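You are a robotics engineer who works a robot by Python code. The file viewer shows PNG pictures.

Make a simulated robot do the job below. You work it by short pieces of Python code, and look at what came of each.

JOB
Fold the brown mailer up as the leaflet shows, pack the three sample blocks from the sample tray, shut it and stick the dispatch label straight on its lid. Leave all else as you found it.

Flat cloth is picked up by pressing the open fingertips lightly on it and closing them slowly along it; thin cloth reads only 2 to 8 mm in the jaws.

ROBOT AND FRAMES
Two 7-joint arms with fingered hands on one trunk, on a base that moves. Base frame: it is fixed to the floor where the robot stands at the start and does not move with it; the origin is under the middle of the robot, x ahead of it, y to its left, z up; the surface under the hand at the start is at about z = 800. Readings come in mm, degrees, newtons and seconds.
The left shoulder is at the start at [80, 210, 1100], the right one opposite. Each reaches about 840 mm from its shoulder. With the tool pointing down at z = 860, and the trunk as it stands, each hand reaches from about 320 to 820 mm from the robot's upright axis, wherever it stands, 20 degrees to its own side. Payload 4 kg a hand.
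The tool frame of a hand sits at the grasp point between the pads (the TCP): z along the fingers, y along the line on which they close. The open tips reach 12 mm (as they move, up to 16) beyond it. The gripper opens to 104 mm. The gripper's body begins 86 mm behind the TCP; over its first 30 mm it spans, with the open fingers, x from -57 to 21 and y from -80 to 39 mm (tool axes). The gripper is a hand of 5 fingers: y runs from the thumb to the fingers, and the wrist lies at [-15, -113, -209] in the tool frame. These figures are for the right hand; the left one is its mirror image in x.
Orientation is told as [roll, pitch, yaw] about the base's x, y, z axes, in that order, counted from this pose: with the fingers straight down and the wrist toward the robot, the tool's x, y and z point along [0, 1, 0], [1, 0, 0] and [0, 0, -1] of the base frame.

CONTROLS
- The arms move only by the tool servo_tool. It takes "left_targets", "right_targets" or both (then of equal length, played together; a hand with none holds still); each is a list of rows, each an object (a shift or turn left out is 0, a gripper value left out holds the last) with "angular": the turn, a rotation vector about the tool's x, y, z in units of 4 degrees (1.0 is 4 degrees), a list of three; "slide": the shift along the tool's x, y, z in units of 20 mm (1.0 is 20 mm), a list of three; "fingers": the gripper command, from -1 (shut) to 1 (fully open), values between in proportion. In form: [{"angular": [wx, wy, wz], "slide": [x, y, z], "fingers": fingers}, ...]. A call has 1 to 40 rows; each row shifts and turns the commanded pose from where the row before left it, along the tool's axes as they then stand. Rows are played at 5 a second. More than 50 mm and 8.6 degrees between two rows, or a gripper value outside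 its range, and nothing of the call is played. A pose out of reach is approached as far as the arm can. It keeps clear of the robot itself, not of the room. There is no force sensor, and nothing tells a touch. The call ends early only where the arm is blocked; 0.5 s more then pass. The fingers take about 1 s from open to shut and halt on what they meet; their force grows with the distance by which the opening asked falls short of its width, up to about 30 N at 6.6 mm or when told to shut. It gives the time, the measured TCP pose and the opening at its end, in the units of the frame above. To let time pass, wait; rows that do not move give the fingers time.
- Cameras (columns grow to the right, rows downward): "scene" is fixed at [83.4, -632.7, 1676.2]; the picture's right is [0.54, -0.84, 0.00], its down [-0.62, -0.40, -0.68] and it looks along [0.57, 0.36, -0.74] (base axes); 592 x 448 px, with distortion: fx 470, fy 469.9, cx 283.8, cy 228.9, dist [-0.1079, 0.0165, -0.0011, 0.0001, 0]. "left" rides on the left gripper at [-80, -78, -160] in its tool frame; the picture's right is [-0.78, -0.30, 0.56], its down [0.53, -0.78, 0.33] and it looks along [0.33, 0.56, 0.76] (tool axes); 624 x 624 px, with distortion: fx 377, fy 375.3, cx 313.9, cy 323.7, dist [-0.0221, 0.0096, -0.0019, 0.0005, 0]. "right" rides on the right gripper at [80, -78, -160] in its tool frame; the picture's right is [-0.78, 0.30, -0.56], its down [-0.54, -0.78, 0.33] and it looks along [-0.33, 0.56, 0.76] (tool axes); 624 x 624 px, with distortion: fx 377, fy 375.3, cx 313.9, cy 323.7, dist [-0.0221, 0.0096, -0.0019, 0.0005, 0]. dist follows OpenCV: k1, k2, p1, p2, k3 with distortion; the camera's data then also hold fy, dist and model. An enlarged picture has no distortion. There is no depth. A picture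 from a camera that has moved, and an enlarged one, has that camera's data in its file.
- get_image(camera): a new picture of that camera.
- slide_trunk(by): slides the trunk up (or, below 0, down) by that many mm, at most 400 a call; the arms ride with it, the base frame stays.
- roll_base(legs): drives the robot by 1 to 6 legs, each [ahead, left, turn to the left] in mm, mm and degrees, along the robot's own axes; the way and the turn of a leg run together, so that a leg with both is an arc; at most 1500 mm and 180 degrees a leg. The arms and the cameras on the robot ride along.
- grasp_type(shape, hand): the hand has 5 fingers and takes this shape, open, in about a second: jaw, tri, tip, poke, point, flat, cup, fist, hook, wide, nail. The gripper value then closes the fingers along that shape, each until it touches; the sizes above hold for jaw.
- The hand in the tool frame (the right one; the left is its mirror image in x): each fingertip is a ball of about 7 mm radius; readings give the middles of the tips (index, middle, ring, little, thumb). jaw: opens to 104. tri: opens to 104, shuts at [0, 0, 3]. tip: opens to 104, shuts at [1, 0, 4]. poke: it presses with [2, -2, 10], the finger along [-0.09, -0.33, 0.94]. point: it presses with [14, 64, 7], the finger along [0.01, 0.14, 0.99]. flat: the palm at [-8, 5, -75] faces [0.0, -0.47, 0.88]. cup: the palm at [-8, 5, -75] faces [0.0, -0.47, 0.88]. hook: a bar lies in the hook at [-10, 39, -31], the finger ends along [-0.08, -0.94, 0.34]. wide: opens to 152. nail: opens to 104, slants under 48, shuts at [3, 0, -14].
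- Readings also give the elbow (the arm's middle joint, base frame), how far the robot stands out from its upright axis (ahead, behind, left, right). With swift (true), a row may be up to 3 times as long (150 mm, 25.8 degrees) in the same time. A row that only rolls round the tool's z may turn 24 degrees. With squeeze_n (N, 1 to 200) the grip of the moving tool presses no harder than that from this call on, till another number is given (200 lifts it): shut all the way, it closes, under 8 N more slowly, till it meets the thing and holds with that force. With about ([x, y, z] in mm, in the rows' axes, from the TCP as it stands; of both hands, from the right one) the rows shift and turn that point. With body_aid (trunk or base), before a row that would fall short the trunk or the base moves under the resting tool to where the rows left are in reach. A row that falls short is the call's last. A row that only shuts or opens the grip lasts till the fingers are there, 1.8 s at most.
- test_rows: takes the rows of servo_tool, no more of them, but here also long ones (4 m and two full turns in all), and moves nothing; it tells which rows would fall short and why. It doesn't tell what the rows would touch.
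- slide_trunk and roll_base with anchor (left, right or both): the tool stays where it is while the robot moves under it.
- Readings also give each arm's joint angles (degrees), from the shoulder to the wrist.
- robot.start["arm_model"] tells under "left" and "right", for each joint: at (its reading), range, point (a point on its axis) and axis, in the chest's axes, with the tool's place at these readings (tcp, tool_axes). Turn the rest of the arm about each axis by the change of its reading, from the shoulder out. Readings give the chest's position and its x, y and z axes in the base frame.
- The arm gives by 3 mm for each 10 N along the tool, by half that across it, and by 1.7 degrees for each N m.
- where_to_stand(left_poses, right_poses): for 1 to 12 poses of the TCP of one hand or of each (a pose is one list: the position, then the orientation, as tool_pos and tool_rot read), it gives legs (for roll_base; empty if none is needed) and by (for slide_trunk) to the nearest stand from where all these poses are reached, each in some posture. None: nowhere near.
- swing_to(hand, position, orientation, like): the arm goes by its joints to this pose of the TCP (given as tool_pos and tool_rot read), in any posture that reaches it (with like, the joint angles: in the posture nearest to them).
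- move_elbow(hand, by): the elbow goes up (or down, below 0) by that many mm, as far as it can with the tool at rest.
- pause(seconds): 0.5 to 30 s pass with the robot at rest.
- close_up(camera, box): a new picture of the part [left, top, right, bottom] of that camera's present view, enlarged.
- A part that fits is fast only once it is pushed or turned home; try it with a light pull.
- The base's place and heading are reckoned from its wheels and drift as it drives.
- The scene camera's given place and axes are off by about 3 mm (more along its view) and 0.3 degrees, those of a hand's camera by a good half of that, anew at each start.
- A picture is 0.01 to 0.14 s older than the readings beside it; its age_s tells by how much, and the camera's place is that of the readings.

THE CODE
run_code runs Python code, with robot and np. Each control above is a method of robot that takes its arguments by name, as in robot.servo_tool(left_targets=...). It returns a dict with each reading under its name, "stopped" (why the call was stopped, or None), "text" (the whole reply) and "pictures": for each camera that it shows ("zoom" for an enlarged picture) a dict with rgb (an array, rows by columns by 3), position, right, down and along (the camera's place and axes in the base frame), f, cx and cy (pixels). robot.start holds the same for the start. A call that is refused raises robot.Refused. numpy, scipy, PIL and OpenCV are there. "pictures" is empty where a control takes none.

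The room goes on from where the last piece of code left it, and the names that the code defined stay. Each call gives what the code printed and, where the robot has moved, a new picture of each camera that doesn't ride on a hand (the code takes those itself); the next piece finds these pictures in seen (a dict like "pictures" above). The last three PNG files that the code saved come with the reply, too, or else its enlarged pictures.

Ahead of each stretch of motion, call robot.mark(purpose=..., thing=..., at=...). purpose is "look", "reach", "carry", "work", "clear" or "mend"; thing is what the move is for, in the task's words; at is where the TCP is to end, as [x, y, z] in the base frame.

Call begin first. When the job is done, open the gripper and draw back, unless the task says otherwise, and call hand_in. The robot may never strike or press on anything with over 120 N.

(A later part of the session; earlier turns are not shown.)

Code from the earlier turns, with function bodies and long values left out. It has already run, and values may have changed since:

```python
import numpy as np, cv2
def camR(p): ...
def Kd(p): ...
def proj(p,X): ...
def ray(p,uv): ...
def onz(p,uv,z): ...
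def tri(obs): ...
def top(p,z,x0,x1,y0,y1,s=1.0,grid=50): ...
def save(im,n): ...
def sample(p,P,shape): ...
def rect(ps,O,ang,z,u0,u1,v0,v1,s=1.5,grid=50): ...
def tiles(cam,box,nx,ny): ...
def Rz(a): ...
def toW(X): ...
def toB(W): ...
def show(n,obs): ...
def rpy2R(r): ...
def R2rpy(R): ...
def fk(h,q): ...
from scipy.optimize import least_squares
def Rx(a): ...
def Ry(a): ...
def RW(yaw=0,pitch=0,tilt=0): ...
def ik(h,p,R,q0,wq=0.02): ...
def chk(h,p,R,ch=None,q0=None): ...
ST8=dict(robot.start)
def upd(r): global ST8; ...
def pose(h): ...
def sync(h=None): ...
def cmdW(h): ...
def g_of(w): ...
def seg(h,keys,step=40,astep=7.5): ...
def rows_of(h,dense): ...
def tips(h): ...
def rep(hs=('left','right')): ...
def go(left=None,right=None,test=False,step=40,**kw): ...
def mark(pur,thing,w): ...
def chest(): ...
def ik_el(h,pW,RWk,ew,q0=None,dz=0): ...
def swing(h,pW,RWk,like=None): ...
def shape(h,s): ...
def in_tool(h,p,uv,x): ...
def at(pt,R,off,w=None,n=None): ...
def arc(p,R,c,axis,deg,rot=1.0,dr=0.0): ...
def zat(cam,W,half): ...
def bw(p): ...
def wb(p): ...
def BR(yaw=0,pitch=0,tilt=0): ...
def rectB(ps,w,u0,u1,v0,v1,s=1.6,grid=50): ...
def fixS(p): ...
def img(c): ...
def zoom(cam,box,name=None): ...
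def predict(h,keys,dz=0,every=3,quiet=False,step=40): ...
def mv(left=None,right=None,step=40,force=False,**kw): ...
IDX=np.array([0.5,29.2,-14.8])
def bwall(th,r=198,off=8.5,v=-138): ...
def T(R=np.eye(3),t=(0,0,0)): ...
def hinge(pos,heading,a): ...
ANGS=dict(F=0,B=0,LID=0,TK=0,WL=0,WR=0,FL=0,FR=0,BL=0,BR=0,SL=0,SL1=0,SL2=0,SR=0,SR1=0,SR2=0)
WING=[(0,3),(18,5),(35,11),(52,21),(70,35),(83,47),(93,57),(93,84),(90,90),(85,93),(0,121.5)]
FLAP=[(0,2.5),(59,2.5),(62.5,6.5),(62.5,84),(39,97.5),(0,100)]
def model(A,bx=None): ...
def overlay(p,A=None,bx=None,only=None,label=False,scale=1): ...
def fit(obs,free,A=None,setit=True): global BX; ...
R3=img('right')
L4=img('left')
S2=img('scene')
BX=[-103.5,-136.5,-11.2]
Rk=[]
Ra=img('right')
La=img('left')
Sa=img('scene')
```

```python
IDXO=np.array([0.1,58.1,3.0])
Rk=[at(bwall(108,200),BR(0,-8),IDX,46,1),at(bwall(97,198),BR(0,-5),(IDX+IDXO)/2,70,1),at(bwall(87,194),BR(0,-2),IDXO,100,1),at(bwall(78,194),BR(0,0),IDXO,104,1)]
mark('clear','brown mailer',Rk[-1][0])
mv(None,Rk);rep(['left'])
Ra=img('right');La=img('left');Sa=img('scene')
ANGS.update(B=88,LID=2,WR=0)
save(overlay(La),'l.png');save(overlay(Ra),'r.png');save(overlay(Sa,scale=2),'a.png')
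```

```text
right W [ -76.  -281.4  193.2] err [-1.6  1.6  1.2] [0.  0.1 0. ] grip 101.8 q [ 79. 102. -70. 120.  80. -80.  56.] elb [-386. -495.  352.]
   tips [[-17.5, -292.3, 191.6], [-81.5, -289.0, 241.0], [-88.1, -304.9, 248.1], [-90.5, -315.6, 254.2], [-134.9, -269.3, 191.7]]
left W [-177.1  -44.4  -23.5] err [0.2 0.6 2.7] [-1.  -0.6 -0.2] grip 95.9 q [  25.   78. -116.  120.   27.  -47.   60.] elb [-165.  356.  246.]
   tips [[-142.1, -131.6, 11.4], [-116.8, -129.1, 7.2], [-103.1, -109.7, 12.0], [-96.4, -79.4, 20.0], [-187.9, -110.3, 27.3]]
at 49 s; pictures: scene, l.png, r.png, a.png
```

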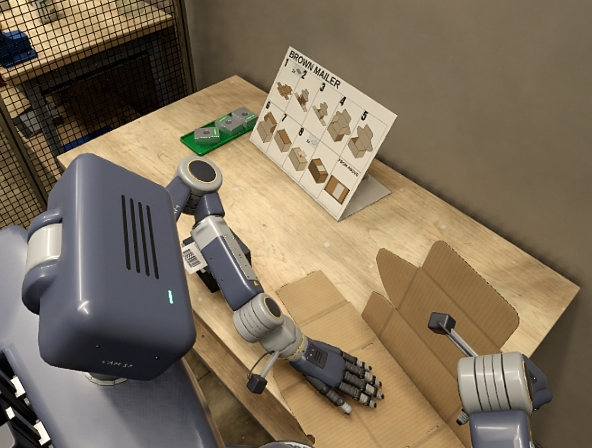

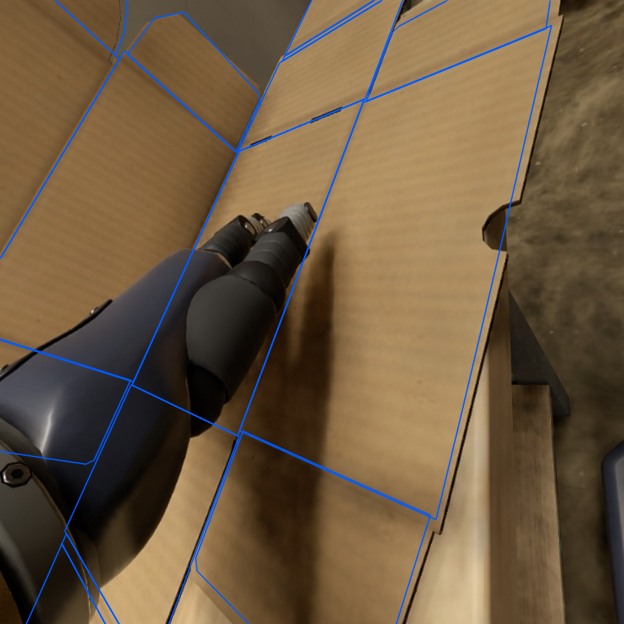

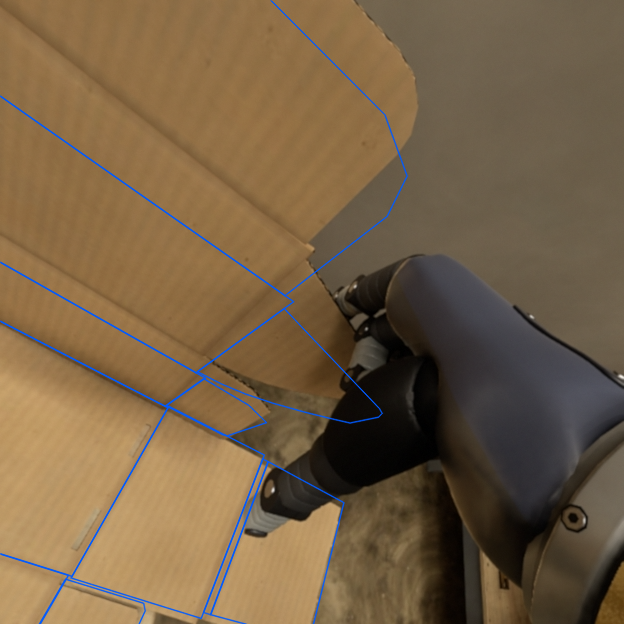

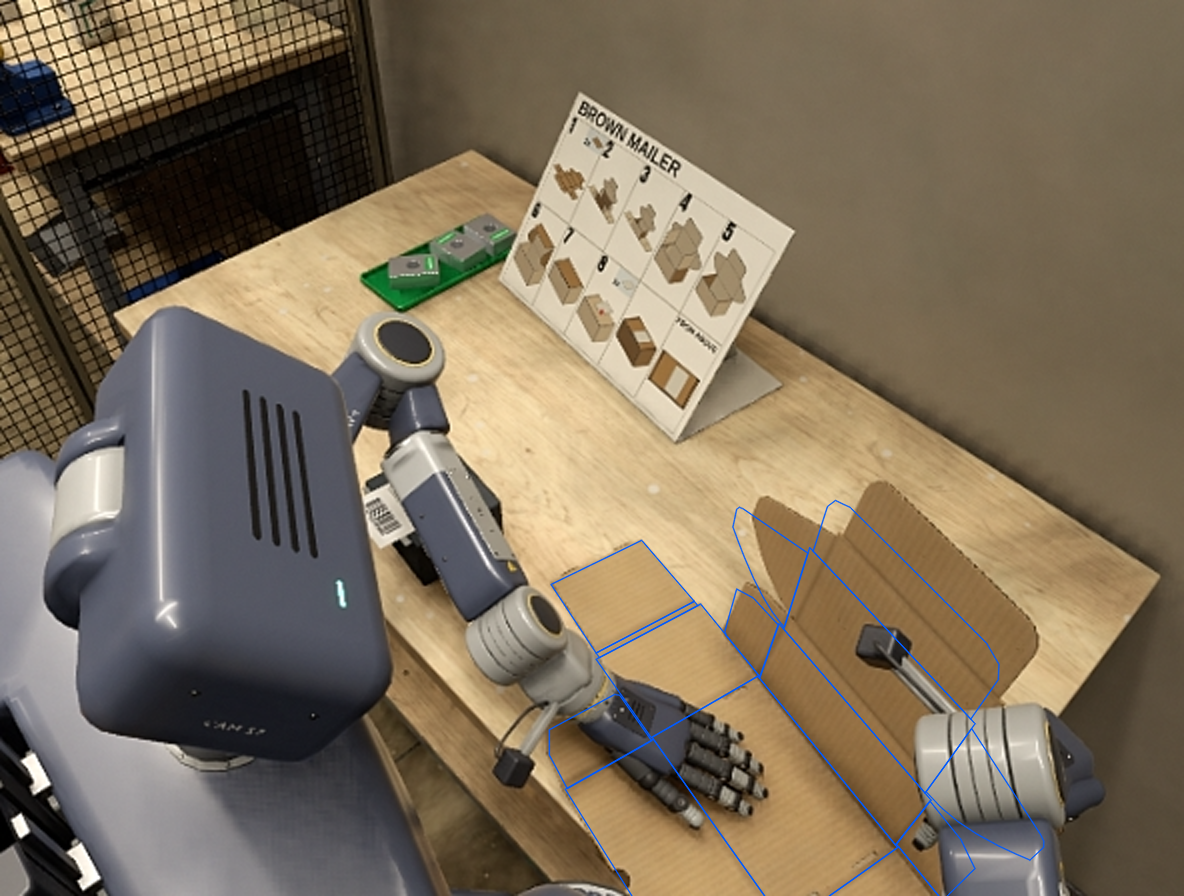

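```python
s2=lambda x,y:((x+.5)/2-.5,(y+.5)/2-.5)
fit([(Ra,'LID',1,(314,249)),(Ra,'BR',3,(269,412)),(Ra,'WR',0,(213,364)),(Ra,'WR',10,(309,261)),(Ra,'TK',0,(306,245)),(Sa,'BL',3,s2(748,583)),(Sa,'WL',8,s2(765,496)),(Sa,'SL2',2,s2(554,583)),(Sa,'SL2',1,s2(643,541)),(La,'F',1,(441,533)),(La,'F',2,(563,16)),(Ra,'SR2',1,(340,503))],['B','LID','WR','u','v','th'])
m=model(ANGS);M=m['WR'][0];print('index to wing plane',(np.linalg.inv(M)@np.r_[tips('right')[0],1]).round(1))
zoom('right',[280,240,400,360],'a.png');save(overlay(Ra),'r.png');save(overlay(La),'l.png');print(ST8['right_fingertips'])
```

```text
{'B': np.float64(99.3), 'LID': np.float64(-20.4), 'WR': np.float64(0.0), 'u': np.float64(-77.8), 'v': np.float64(-145.0), 'th': np.float64(-5.3)} res mm [ 7.2 18.6 12.1  9.1  7.6 20.7 24.9 11.9  8.  38.5 63.8 78.6]
index to wing plane [44.1 92.2 -6.2  1. ]
[[0.6, 59.5, 1.5], [-8.5, -4.0, -47.8], [-25.4, -7.5, -54.9], [-36.3, -7.8, -61.0], [0.5, -60.2, 1.6]]
at 49 s; pictures: a.png, r.png, l.png
```

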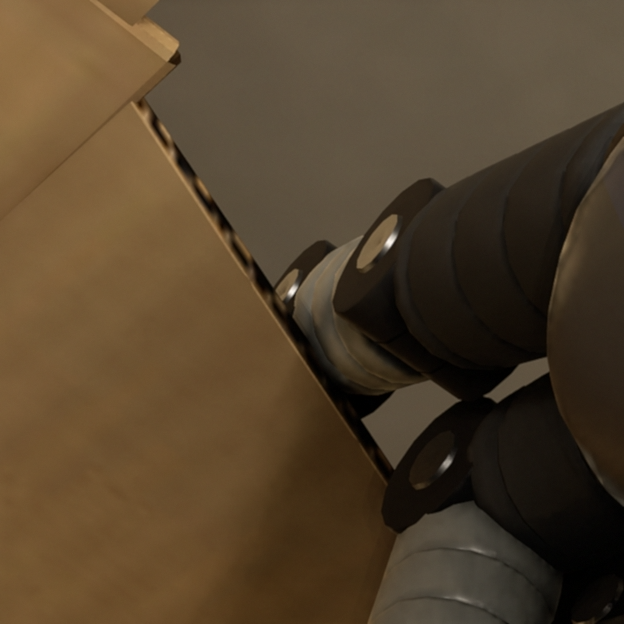

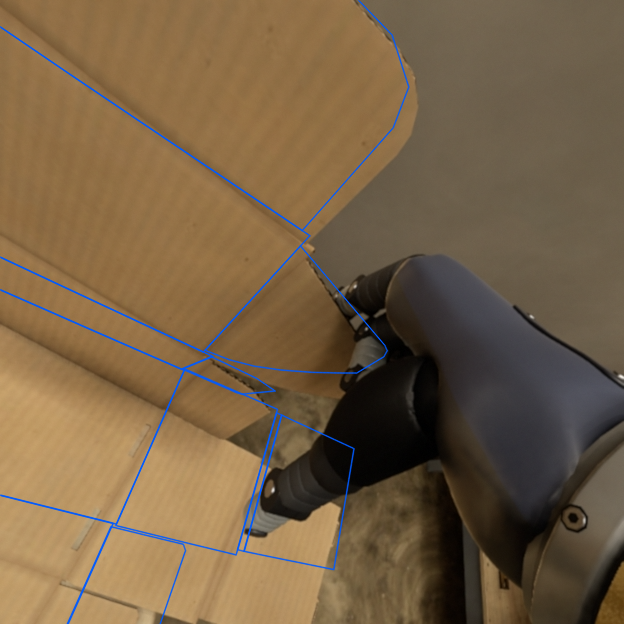

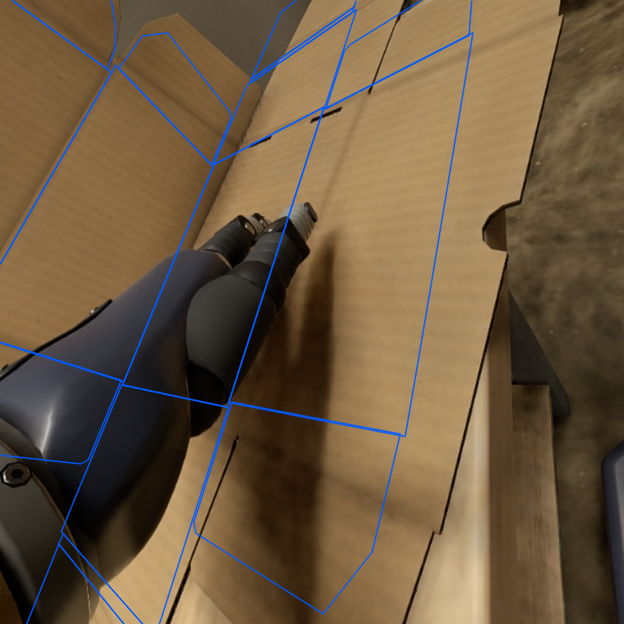

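```python
BX=[-105,-137,-11.3];ANGS.update(B=82,LID=0,WR=0)
fit([(Ra,'LID',1,(314,249)),(Ra,'BR',3,(269,412)),(Ra,'WR',0,(213,364)),(Ra,'WR',10,(309,261)),(Ra,'TK',0,(306,245)),(Sa,'BL',3,s2(748,583)),(Sa,'WL',8,s2(765,496)),(Sa,'SL2',2,s2(554,583)),(Sa,'SL2',1,s2(643,541)),(La,'F',1,(441,533)),(La,'F',2,(563,16)),(Ra,'SR2',2,(340,503)),(La,'BR',4,(150,21)),(La,'BR',3,(178,14))],['B','LID','u','v','th','F'])
m=model(ANGS);M=m['WR'][0];print('index to wing plane',(np.linalg.inv(M)@np.r_[tips('right')[0],1]).round(1))
save(overlay(Ra),'r.png');save(overlay(La),'l.png')
```

```text
{'B': np.float64(80.3), 'LID': np.float64(-1.5), 'u': np.float64(-105.6), 'v': np.float64(-136.8), 'th': np.float64(-11.8), 'F': np.float64(1.3)} res mm [1.6 2.4 6.3 1.1 1.6 3.8 1.2 2.8 1.  4.  3.6 6.6 3.2 4.2]
index to wing plane [ 37.3  94.3 -16.3   1. ]
at 49 s; pictures: r.png, l.png
```

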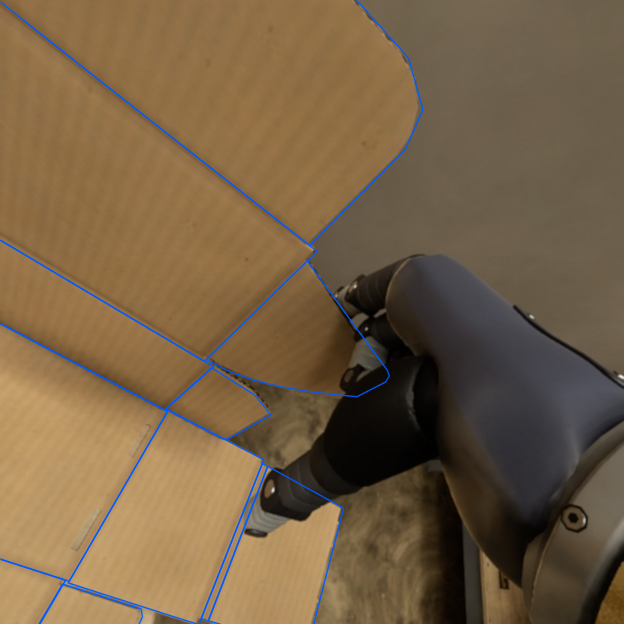

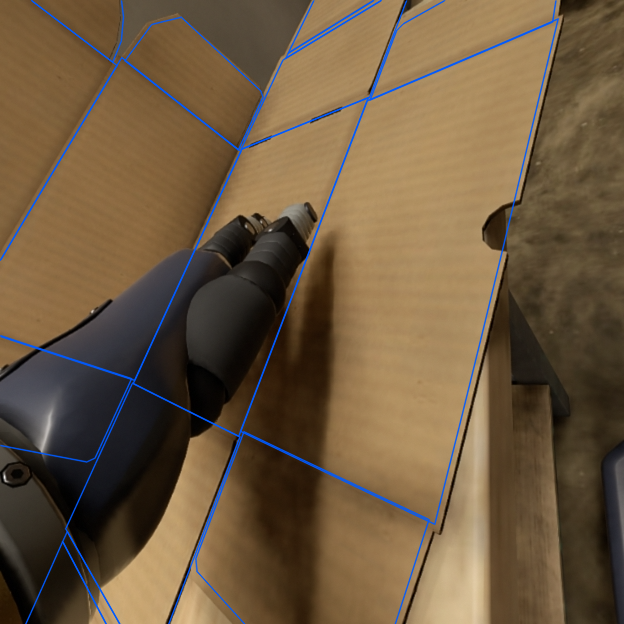

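```python
BX=[-105,-136.8,-11.5]
Rk=[at(bwall(86,196),BR(0,-3),(IDX+IDXO)/2,70,1),at(bwall(96,198),BR(0,-8),IDX,44,1),at(bwall(107,198),BR(0,-13),IDX,44,1),at(bwall(118,198),BR(0,-19),IDX,44,1),at(bwall(124,198),BR(0,-22),IDX,44,1),at(bwall(126.5,198),BR(0,-23),IDX,44,1)]
predict('right',Rk)
mark('work','brown mailer',Rk[-1][0])
mv(None,Rk)
Rb=img('right');Lb=img('left');Sb=img('scene')
ANGS.update(B=117,LID=13,WR=6)
save(overlay(Lb),'l.png');save(overlay(Rb),'r.png');save(overlay(Sb,scale=2),'a.png')
```

```text
2 [-147. -270.  185.] err 0.0 [ 82. 103. -66. 123.  94. -89.  55.] elb [-406. -495.  358.] wr [-213. -272.  414.]
5 [-208. -257.  163.] err 0.0 [ 86. 102. -67. 128. 102. -93.  57.] elb [-423. -496.  353.] wr [-233. -267.  400.]
right W [-208.  -254.8  164. ] err [0.2 2.3 1. ] [-0.1  0.1 -0.2] grip 74.3 q [ 85. 102. -66. 129. 102. -94.  59.] elb [-420. -497.  352.]
   tips [[-168.9, -262.8, 141.4], [-194.1, -265.3, 211.4], [-198.1, -281.9, 219.1], [-198.0, -294.3, 225.5], [-230.7, -248.7, 182.8]]
at 51 s; pictures: scene, l.png, r.png, a.png
```

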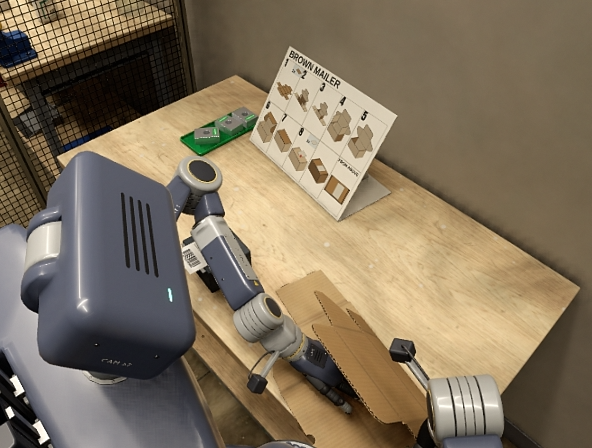

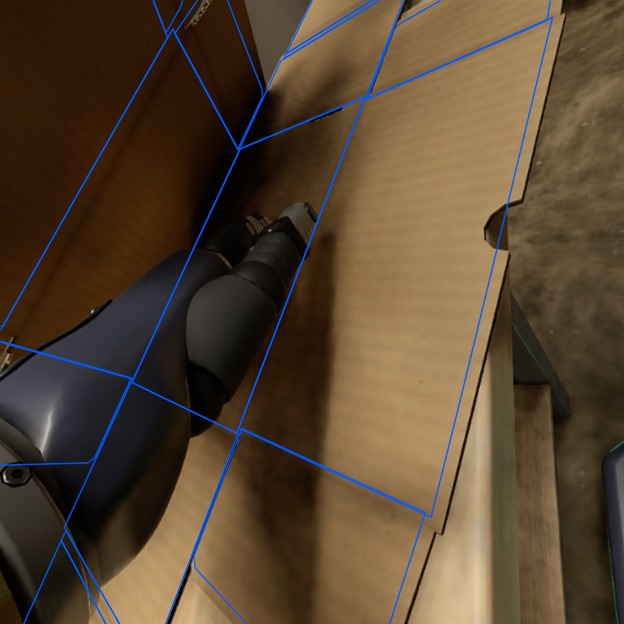

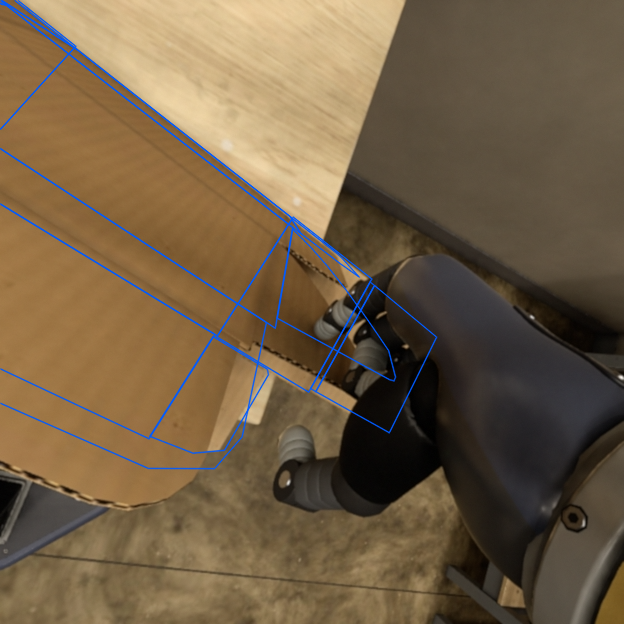

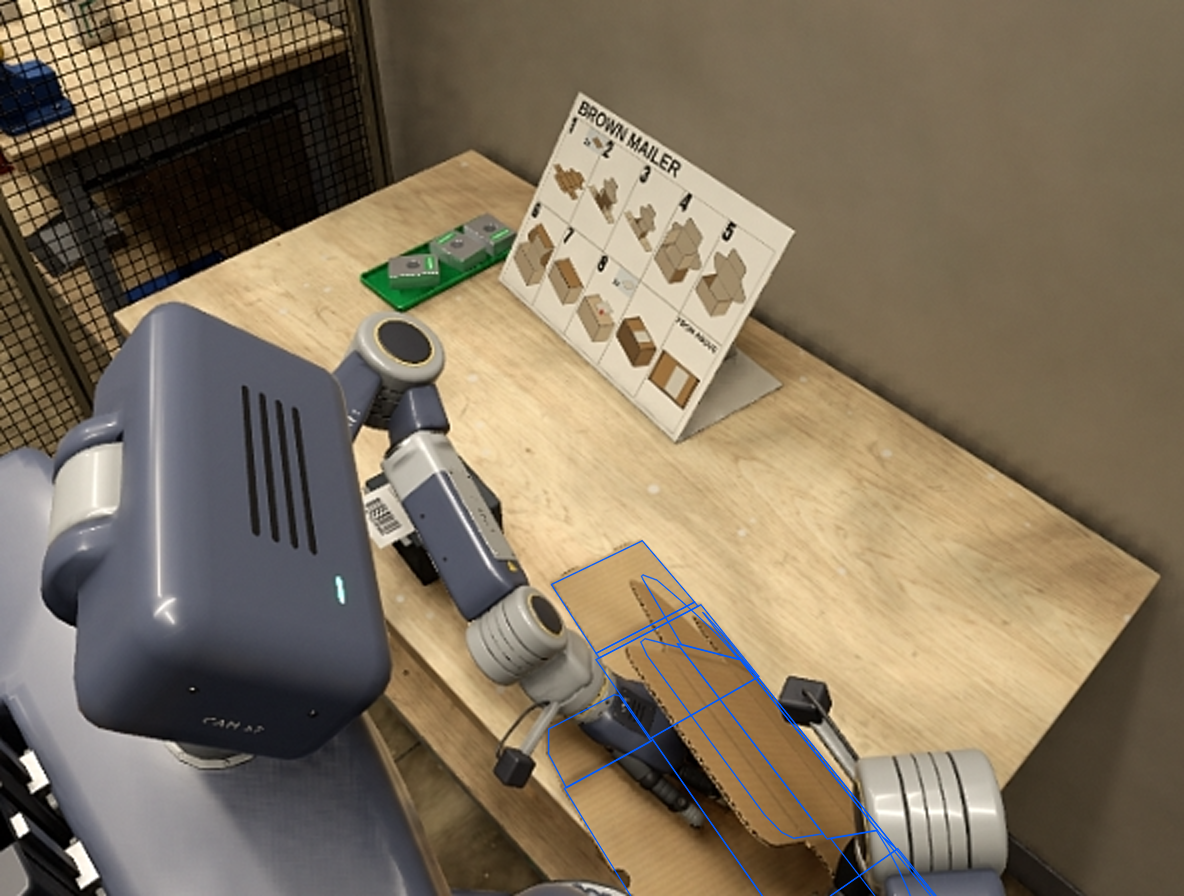

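```python
ANGS.update(B=123,LID=12,F=0)
fit([(Rb,'LID',1,(249,349)),(Rb,'WR',10,(256,343)),(Rb,'WR',0,(284,247)),(Sb,'WL',8,s2(633,580)),(Sb,'TK',5,s2(627,648)),(Lb,'BR',4,(205,2))],['B','LID'])
print(ST8['right_fingertips'],wb(tips('right')[0]))
Rk=[at(bwall(119,198),BR(0,-19),IDX,70,1),at(bwall(106,198),BR(0,-13),(IDX+IDXO)/2,90,1),at(bwall(93,196),BR(0,-7),IDXO,104,1),at(bwall(83,196),BR(0,-3),IDXO,104,1)]
mark('clear','brown mailer',Rk[-1][0])
mv(None,Rk)
Ra=img('right');La=img('left');Sa=img('scene')
ANGS.update(B=97,LID=1,WR=0)
save(overlay(La),'l.png');save(overlay(Ra),'r.png');save(overlay(Sa,scale=2),'a.png')
```

```text
{'B': np.float64(122.0), 'LID': np.float64(9.3)} res mm [4.1 3.7 6.1 3.3 3.9 9.3]
[[0.2, 45.6, 5.1], [-7.5, -4.1, -49.8], [-24.6, -7.6, -56.6], [-36.7, -7.7, -63.5], [1.3, -29.0, -8.1]] [ -37.45795406 -136.1695546   141.41802391]
right W [ -94.2 -278.3  202.2] err [-1.8  2.   1.7] [-0.3  0.2 -0.1] grip 104.3 q [ 79. 101. -66. 120.  84. -85.  55.] elb [-389. -496.  351.]
   tips [[-36.6, -290.1, 196.3], [-98.0, -286.8, 249.8], [-103.2, -302.0, 257.7], [-106.8, -312.4, 264.4], [-152.3, -267.4, 202.9]]
at 53 s; pictures: scene, l.png, r.png, a.png
```

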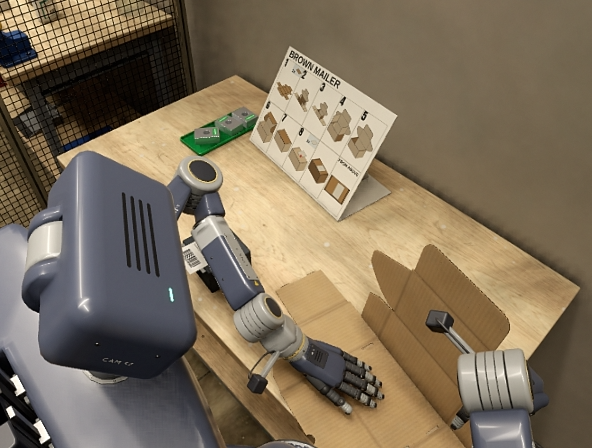

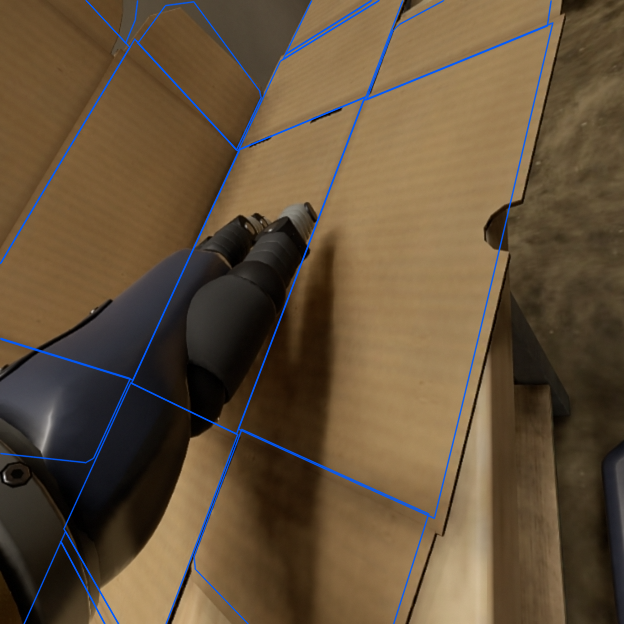

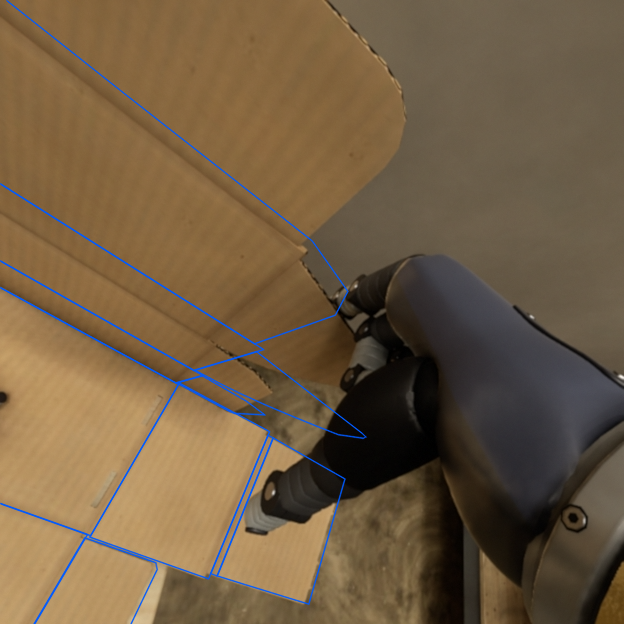

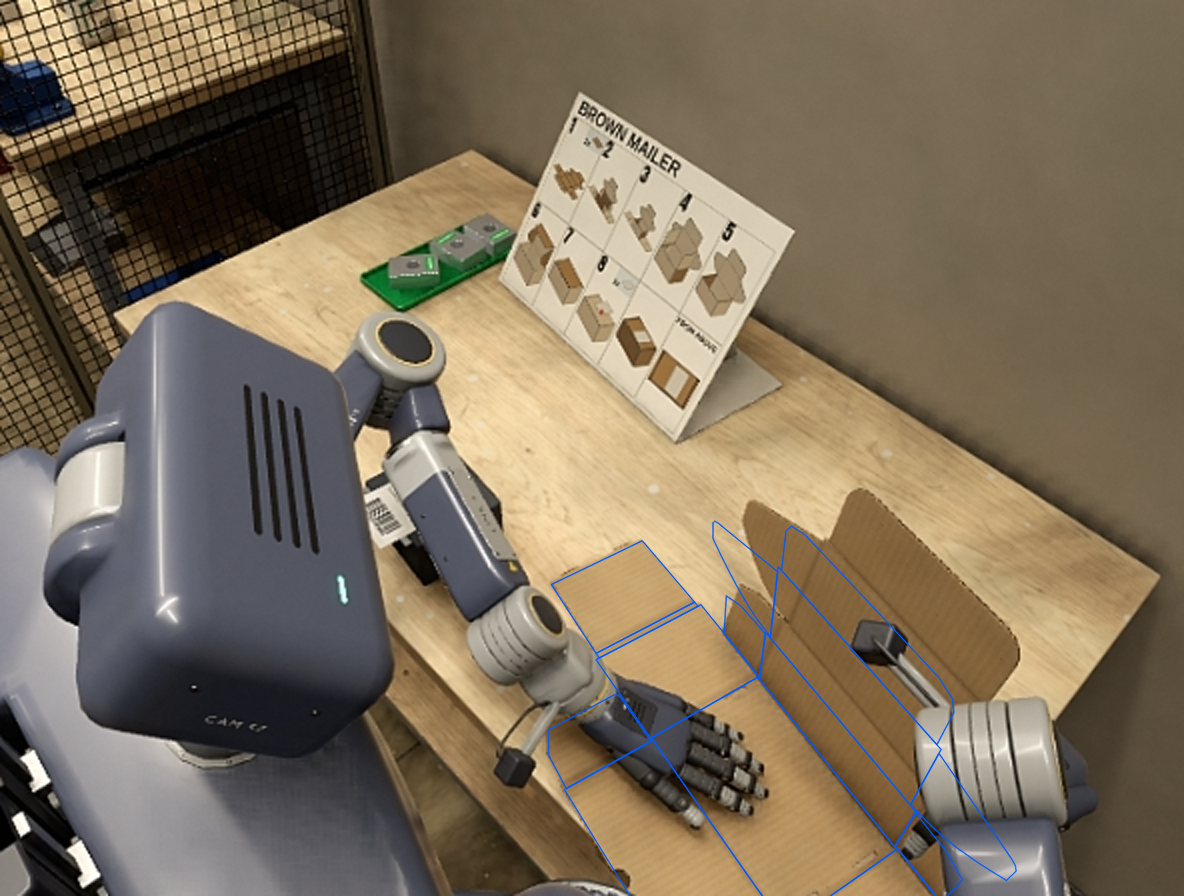

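```python
ANGS.update(B=85,LID=0)
fit([(Ra,'LID',1,(306,250)),(Ra,'BR',3,(271,390)),(Ra,'WR',10,(301,261)),(Ra,'TK',0,(298,246)),(Sa,'BL',3,s2(741,586)),(Sa,'WL',8,s2(752,500)),(La,'BR',4,(160,11)),(La,'BR',3,(187,6))],['B','LID'])
Rk=[at(bwall(76,200,v=-150),BR(0,0),IDXO,104,1),at(bwall(70,215,v=-185),BR(5,0),IDXO,104,1),at(bwall(72,225,v=-228),BR(10,0),IDXO,104,1)]
predict('right',Rk)
mark('clear','brown mailer',Rk[-1][0])
mv(None,Rk)
Ra=img('right');La=img('left');Sa=img('scene')
save(overlay(La),'l.png');save(overlay(Ra),'r.png');save(overlay(Sa,scale=2),'a.png')
```

```text
{'B': np.float64(87.7), 'LID': np.float64(-7.4)} res mm [2.1 7.8 0.3 2.2 5.6 2.  7.  5.2]
2 [ -61. -364.  209.] err 0.0 [ 86.  94. -67. 107.  84. -78.  26.] elb [-426. -501.  315.] wr [-175. -371.  418.]
3 [ -67. -388.  215.] err 0.0 [ 89.  92. -65. 104.  87. -78.  18.] elb [-439. -501.  308.] wr [-181. -400.  424.]
right W [ -69.1 -386.   216.5] err [-1.8  1.5  1.1] [ 0.2  0.1 -0.2] grip 103.3 q [ 89.  92. -64. 105.  87. -79.  18.] elb [-440. -501.  306.]
   tips [[-11.4, -387.5, 213.8], [-73.9, -395.4, 263.9], [-76.9, -411.3, 271.5], [-78.9, -422.2, 278.0], [-128.3, -385.3, 214.1]]
at 54 s; pictures: scene, l.png, r.png, a.png
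```

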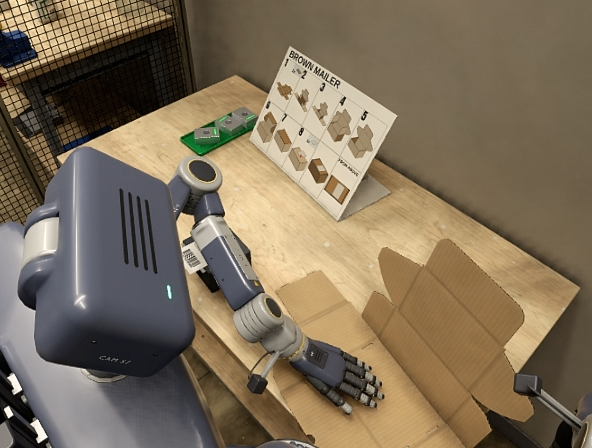

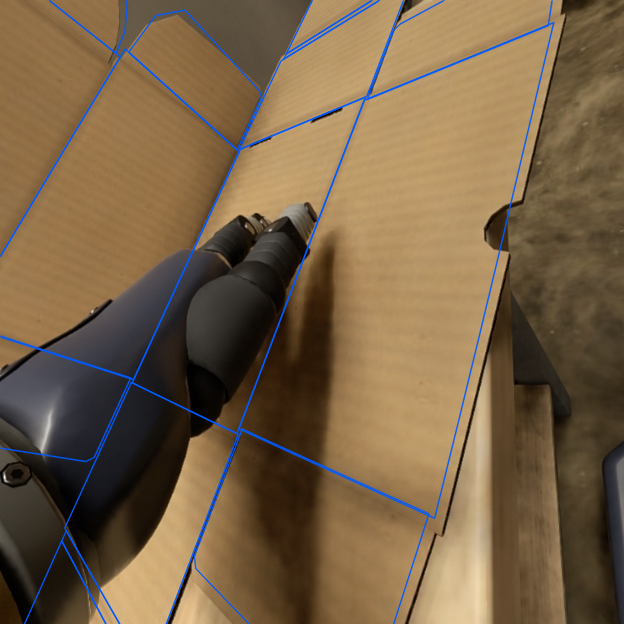

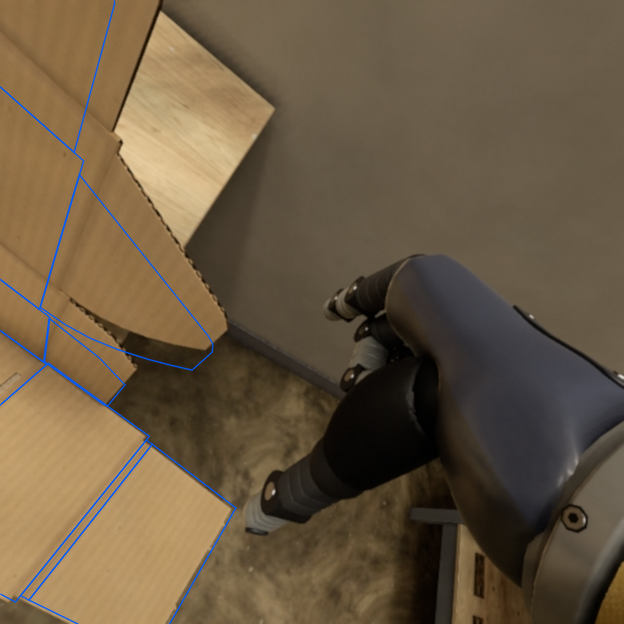

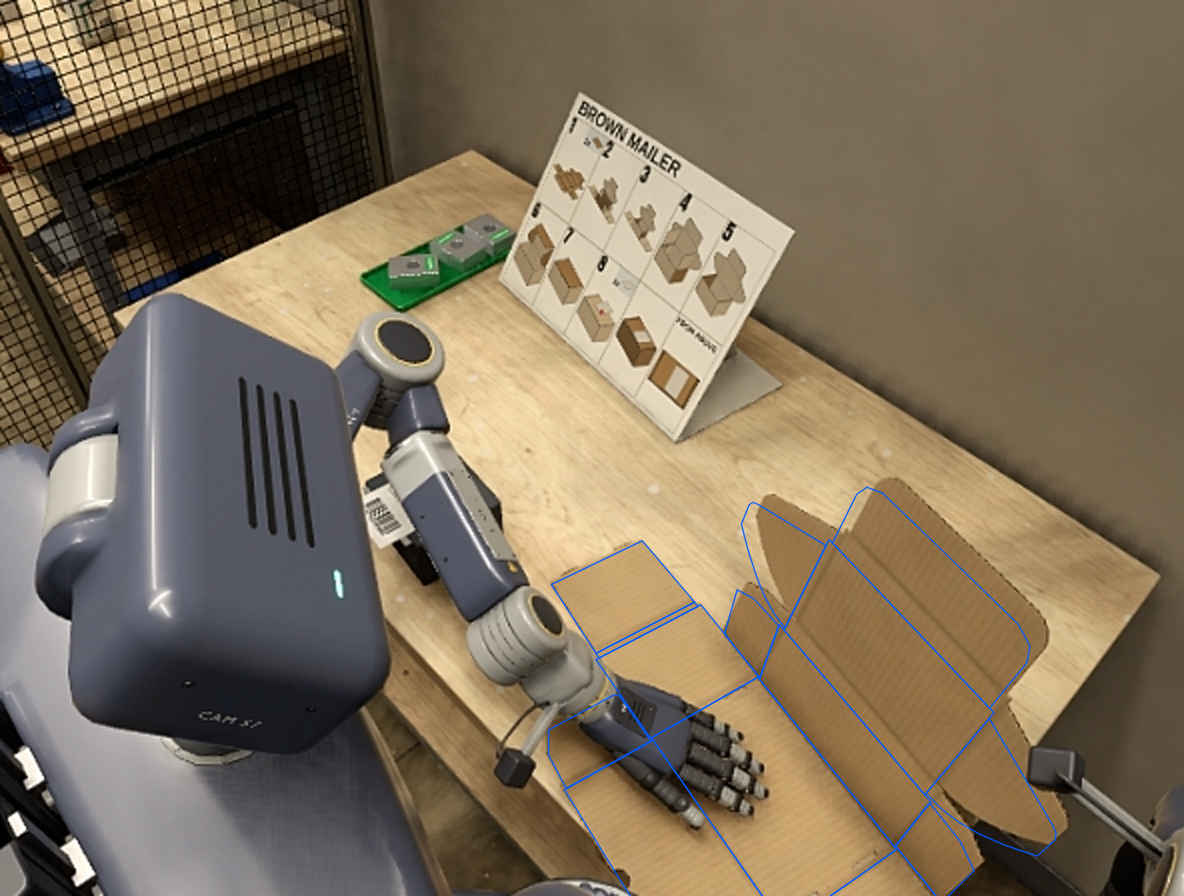

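```python
ANGS.update(B=79,LID=-1)
pa=zoom('scene',[340,230,550,448]);pb=zoom('right',[0,110,260,440]);pc=zoom('left',[90,0,290,200])
save(overlay(pa,scale=2),'a.png');save(overlay(pb),'b.png');save(overlay(pc),'c.png')
```

```text
at 54 s; pictures: a.png, b.png, c.png
```

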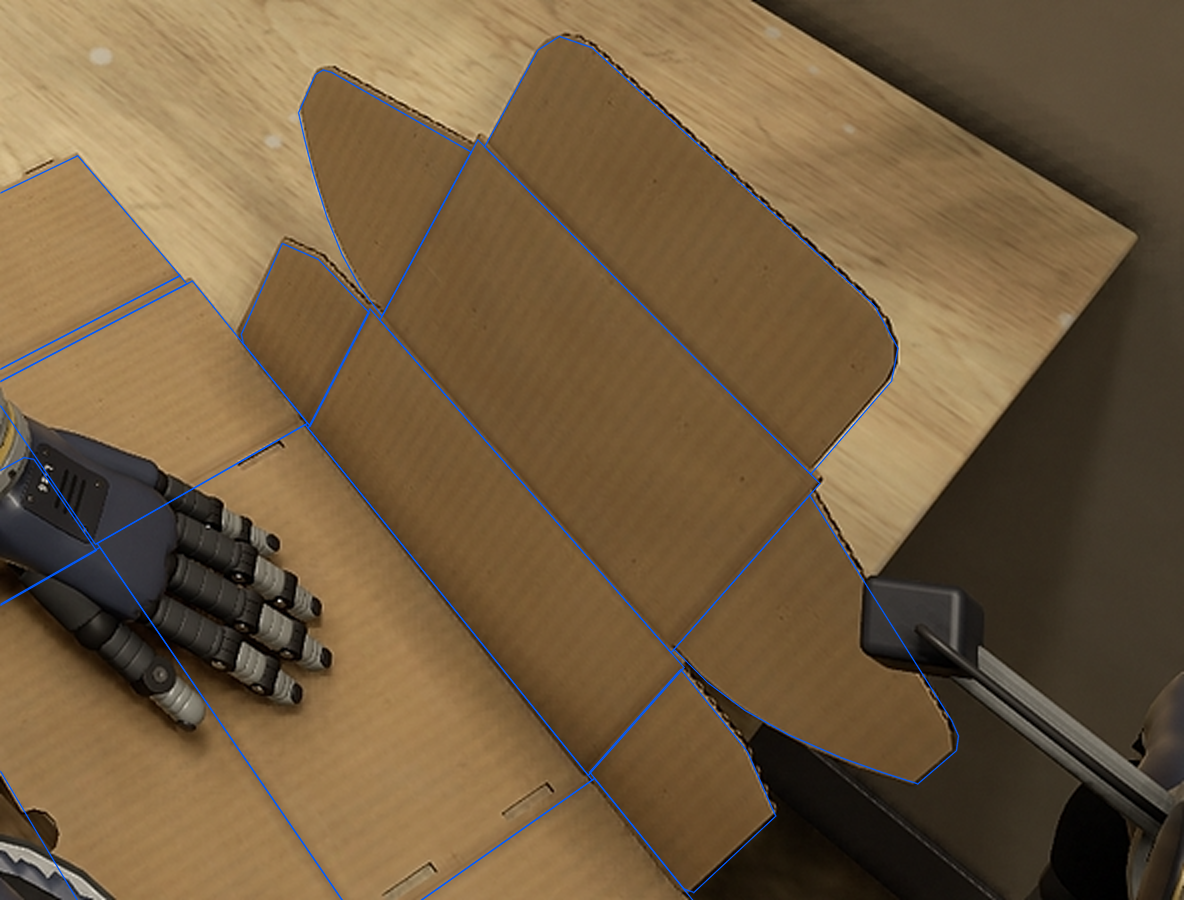

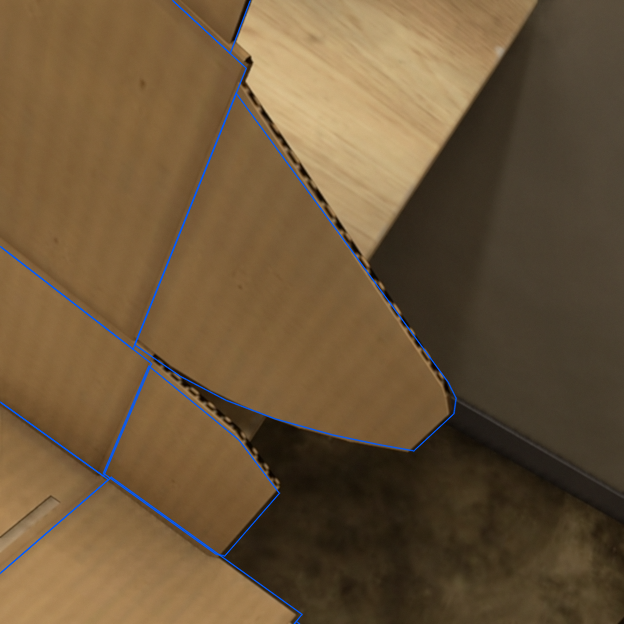

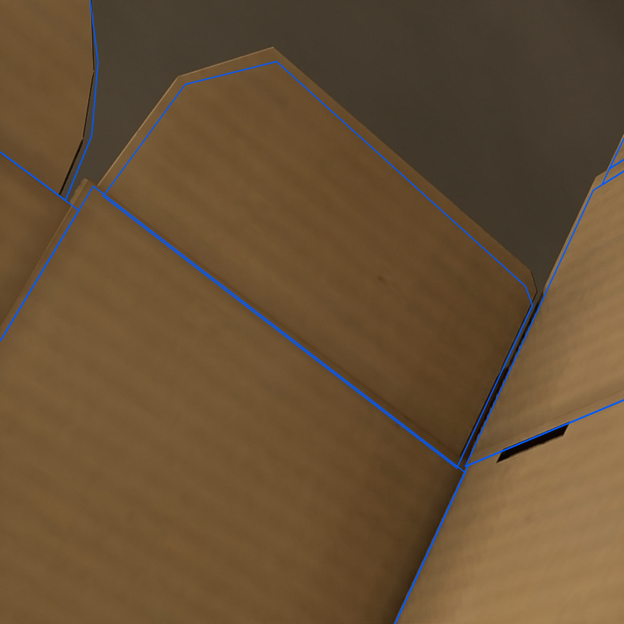

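```python
from matplotlib.path import Path as MPath
```

```text
Traceback (most recent call last):
  File "code52", line 2, in <module>
    from matplotlib.path import Path as MPath
ModuleNotFoundError: No module named 'matplotlib'
at 54 s; pictures: none, as the robot has not moved
```

```python
def seg_pts(a,b,r0,r1,n):
    return [(np.array(a,float)*(1-t)+np.array(b,float)*t,r0*(1-t)+r1*t) for t in np.linspace(0,1,n)]
def body_spheres(h):
    S=[]
    for x in (6,-10,-26,-42):
        S+=seg_pts((x,24,-88),(x*0.8-3,-35,-135),15,20,5)
    S+=seg_pts((2,-38,-100),(0,-45,-125),20,22,2)
    S+=seg_pts((-15,-50,-140),(-15,-85,-170),32,36,3)+[(np.array([-15,-113,-209.]),56)]
    S+=[(np.array([80,-78,-160.]),8)]+[(np.array([84,-85,-170.]),22)]+seg_pts((20,-70,-160),(80,-85,-172),8,8,4)
    sx=-1 if h=='left' else 1
    return [(p*np.array([sx,1,1]),r) for p,r in S]
def panel_dist(M,pl,X):
    Mi=np.linalg.inv(M);q=(Mi@np.r_[X,1])[:3];poly=(np.c_[pl,np.ones(len(pl))]@Mi.T)[:,:2]
    d=cv2.pointPolygonTest(poly.astype(np.float32),(float(q[0]),float(q[1])),True)
    return abs(q[2]) if d>=0 else np.hypot(d,q[2])
def clear(h,p,R,A,extra=(),skip=(),bx=None):
    out={}
    for k,(M,pl) in model(A,bx).items():
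        if k in skip: continue
        ds=[(panel_dist(M,pl,p+R@c)-r,c) for c,r in list(body_spheres(h))+list(extra)]
        d,c=min(ds,key=lambda t:t[0]);out[k]=(round(d),np.round(c).tolist())
    return sorted(out.items(),key=lambda t:t[1][0])[:3]
p,R=cmdW('left')
for B in (122,131,135):
    print(B,clear('left',p,R,{**ANGS,'B':B,'LID':12,'TK':4,'WL':3}))
```

```text
122 [('WL', (43, [37.0, -35.0, -135.0])), ('LID', (45, [42.0, 24.0, -88.0])), ('F', (47, [-6.0, 24.0, -88.0]))]
131 [('WL', (13, [37.0, -35.0, -135.0])), ('LID', (22, [39.0, -6.0, -112.0])), ('TK', (30, [15.0, -50.0, -140.0]))]
135 [('WL', (0, [37.0, -35.0, -135.0])), ('LID', (12, [39.0, -6.0, -112.0])), ('TK', (19, [15.0, -50.0, -140.0]))]
at 54 s; pictures: none, as the robot has not moved
```

```python
Rk=[at(bwall(71,222,v=-215),BR(6,0),IDX,44,2),at(bwall(71,212,v=-185),BR(3,0),IDX,44,1),at(bwall(72,202,v=-142),BR(0,0),IDX,44,2)]
for th,pt in ((83,-3),(96,-9),(109,-16),(121,-23),(131,-30),(136,-34),(137.5,-35),(137.5,-35)):
    Rk.append(at(bwall(th,199),BR(0,pt),IDX,44,1))
predict('right',Rk)
mark('work','brown mailer',Rk[-1][0])
mv(None,Rk)
Rb=img('right');Lb=img('left');Sb=img('scene')
ANGS.update(B=131,LID=12,WR=6,TK=3)
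save(overlay(Lb),'l.png');save(overlay(Rb),'r.png');save(overlay(Sb,scale=2),'a.png')
```

```text
2 [ -30. -343.  184.] err 0.0 [ 78.  92. -72. 106.  75. -77.  37.] elb [-387. -498.  310.] wr [-145. -341.  393.]
5 [ -65. -286.  184.] err 0.0 [ 75.  95. -71. 115.  76. -84.  52.] elb [-367. -494.  327.] wr [-168. -281.  399.]
8 [-193. -260.  174.] err 0.0 [ 81.  97. -66. 124.  98. -98.  57.] elb [-400. -498.  337.] wr [-218. -271.  411.]
11 [-237. -251.  146.] err 0.0 [  81.   95.  -72.  126.  103. -101.   58.] elb [-402. -499.  326.] wr [-214. -271.  383.]
12 [-237. -251.  146.] err 0.0 [  81.   95.  -72.  126.  103. -101.   58.] elb [-402. -499.  326.] wr [-214. -271.  383.]
right W [-238.8 -249.   148.4] err [-1.4  2.3  2.1] [-0.2 -0.1 -0. ] grip 43.7 q [ 82.  99. -72. 127. 106. -98.  59.] elb [-403. -497.  344.]
   tips [[-207.6, -254.3, 143.1], [-217.8, -262.6, 189.9], [-217.6, -277.9, 198.3], [-217.8, -290.7, 204.9], [-254.4, -244.5, 178.2]]
at 57 s; pictures: scene, l.png, r.png, a.png
```

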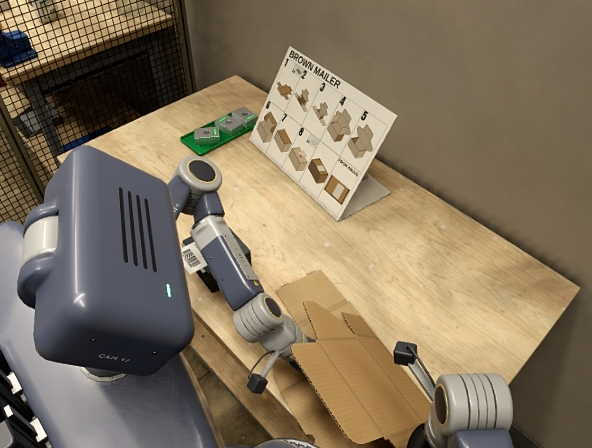

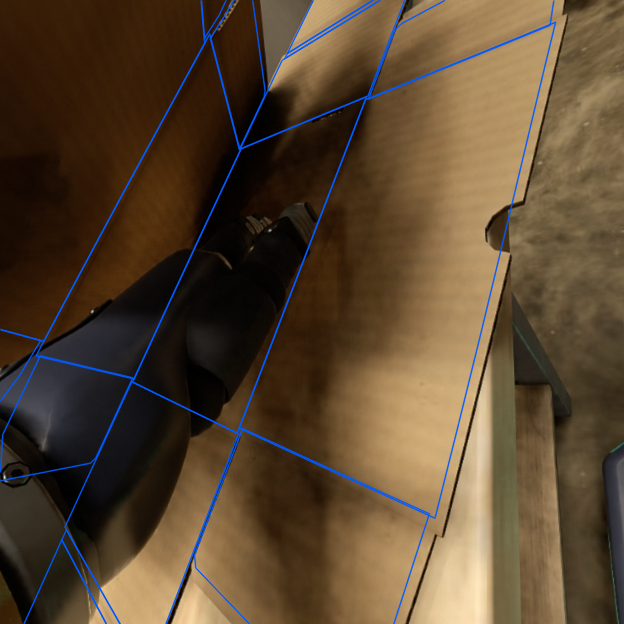

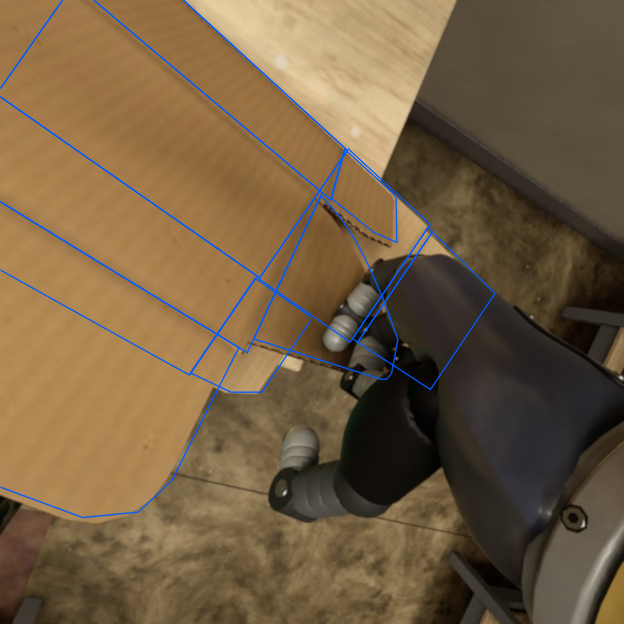

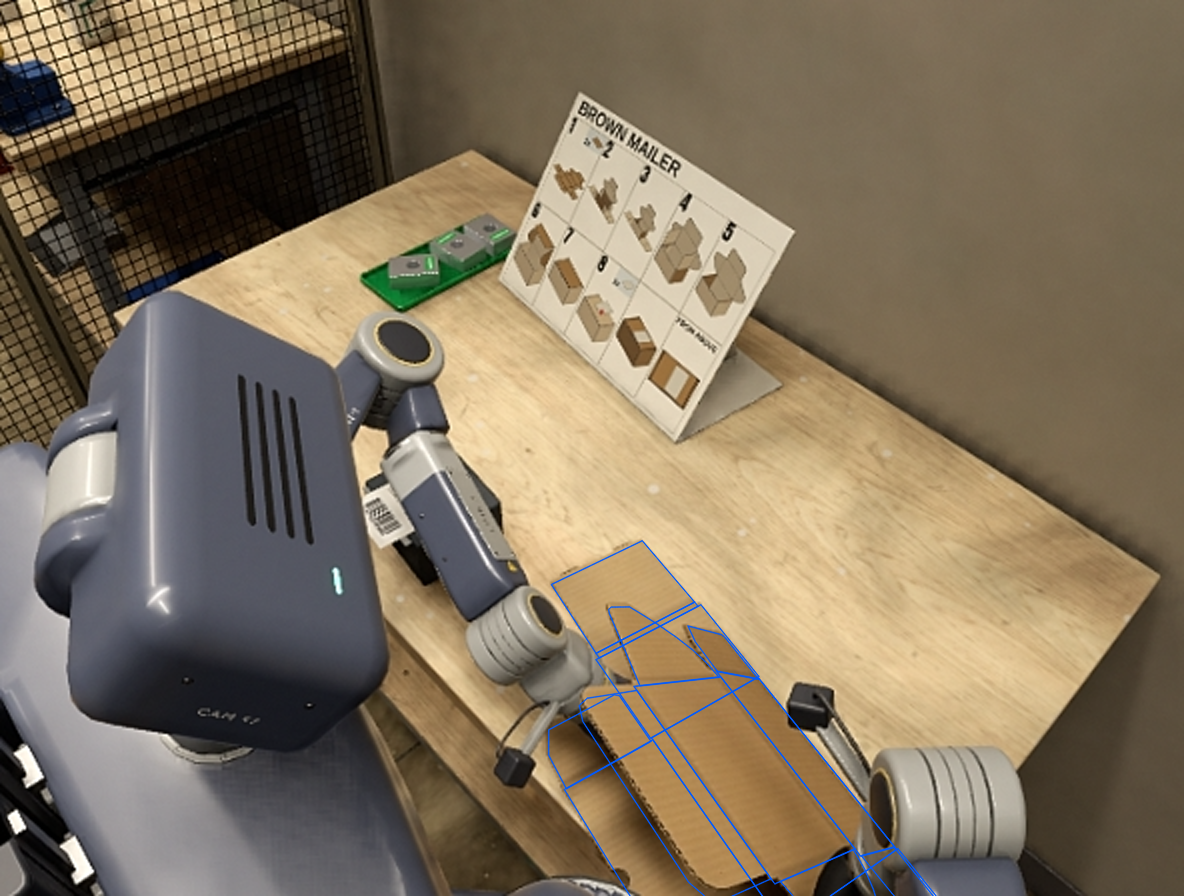

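```python
Rk=[]
for th,pt in ((128,-29),(115,-21),(102,-13),(90,-6),(81,-2)):
    Rk.append(at(bwall(th,201),BR(0,pt),IDX,46,1))
mark('clear','brown mailer',Rk[-1][0])
mv(None,Rk)
ANGS.update(B=89,LID=0,WR=0,TK=0)
pa=zoom('scene',[340,230,550,448]);pb=zoom('right',[150,150,450,480])
save(overlay(pa,scale=2),'a.png');save(overlay(pb),'b.png')
```

```text
right W [ -59.6 -285.6  186.6] err [-2.1  2.2  2.2] [0.1 0.3 0. ] grip 45.4 q [ 75. 100. -72. 115.  78. -81.  54.] elb [-368. -493.  346.]
   tips [[-29.8, -290.2, 198.8], [-64.1, -294.2, 234.1], [-69.7, -309.3, 241.5], [-72.9, -320.6, 249.7], [-88.5, -278.5, 203.0]]
at 59 s; pictures: scene, a.png, b.png
```

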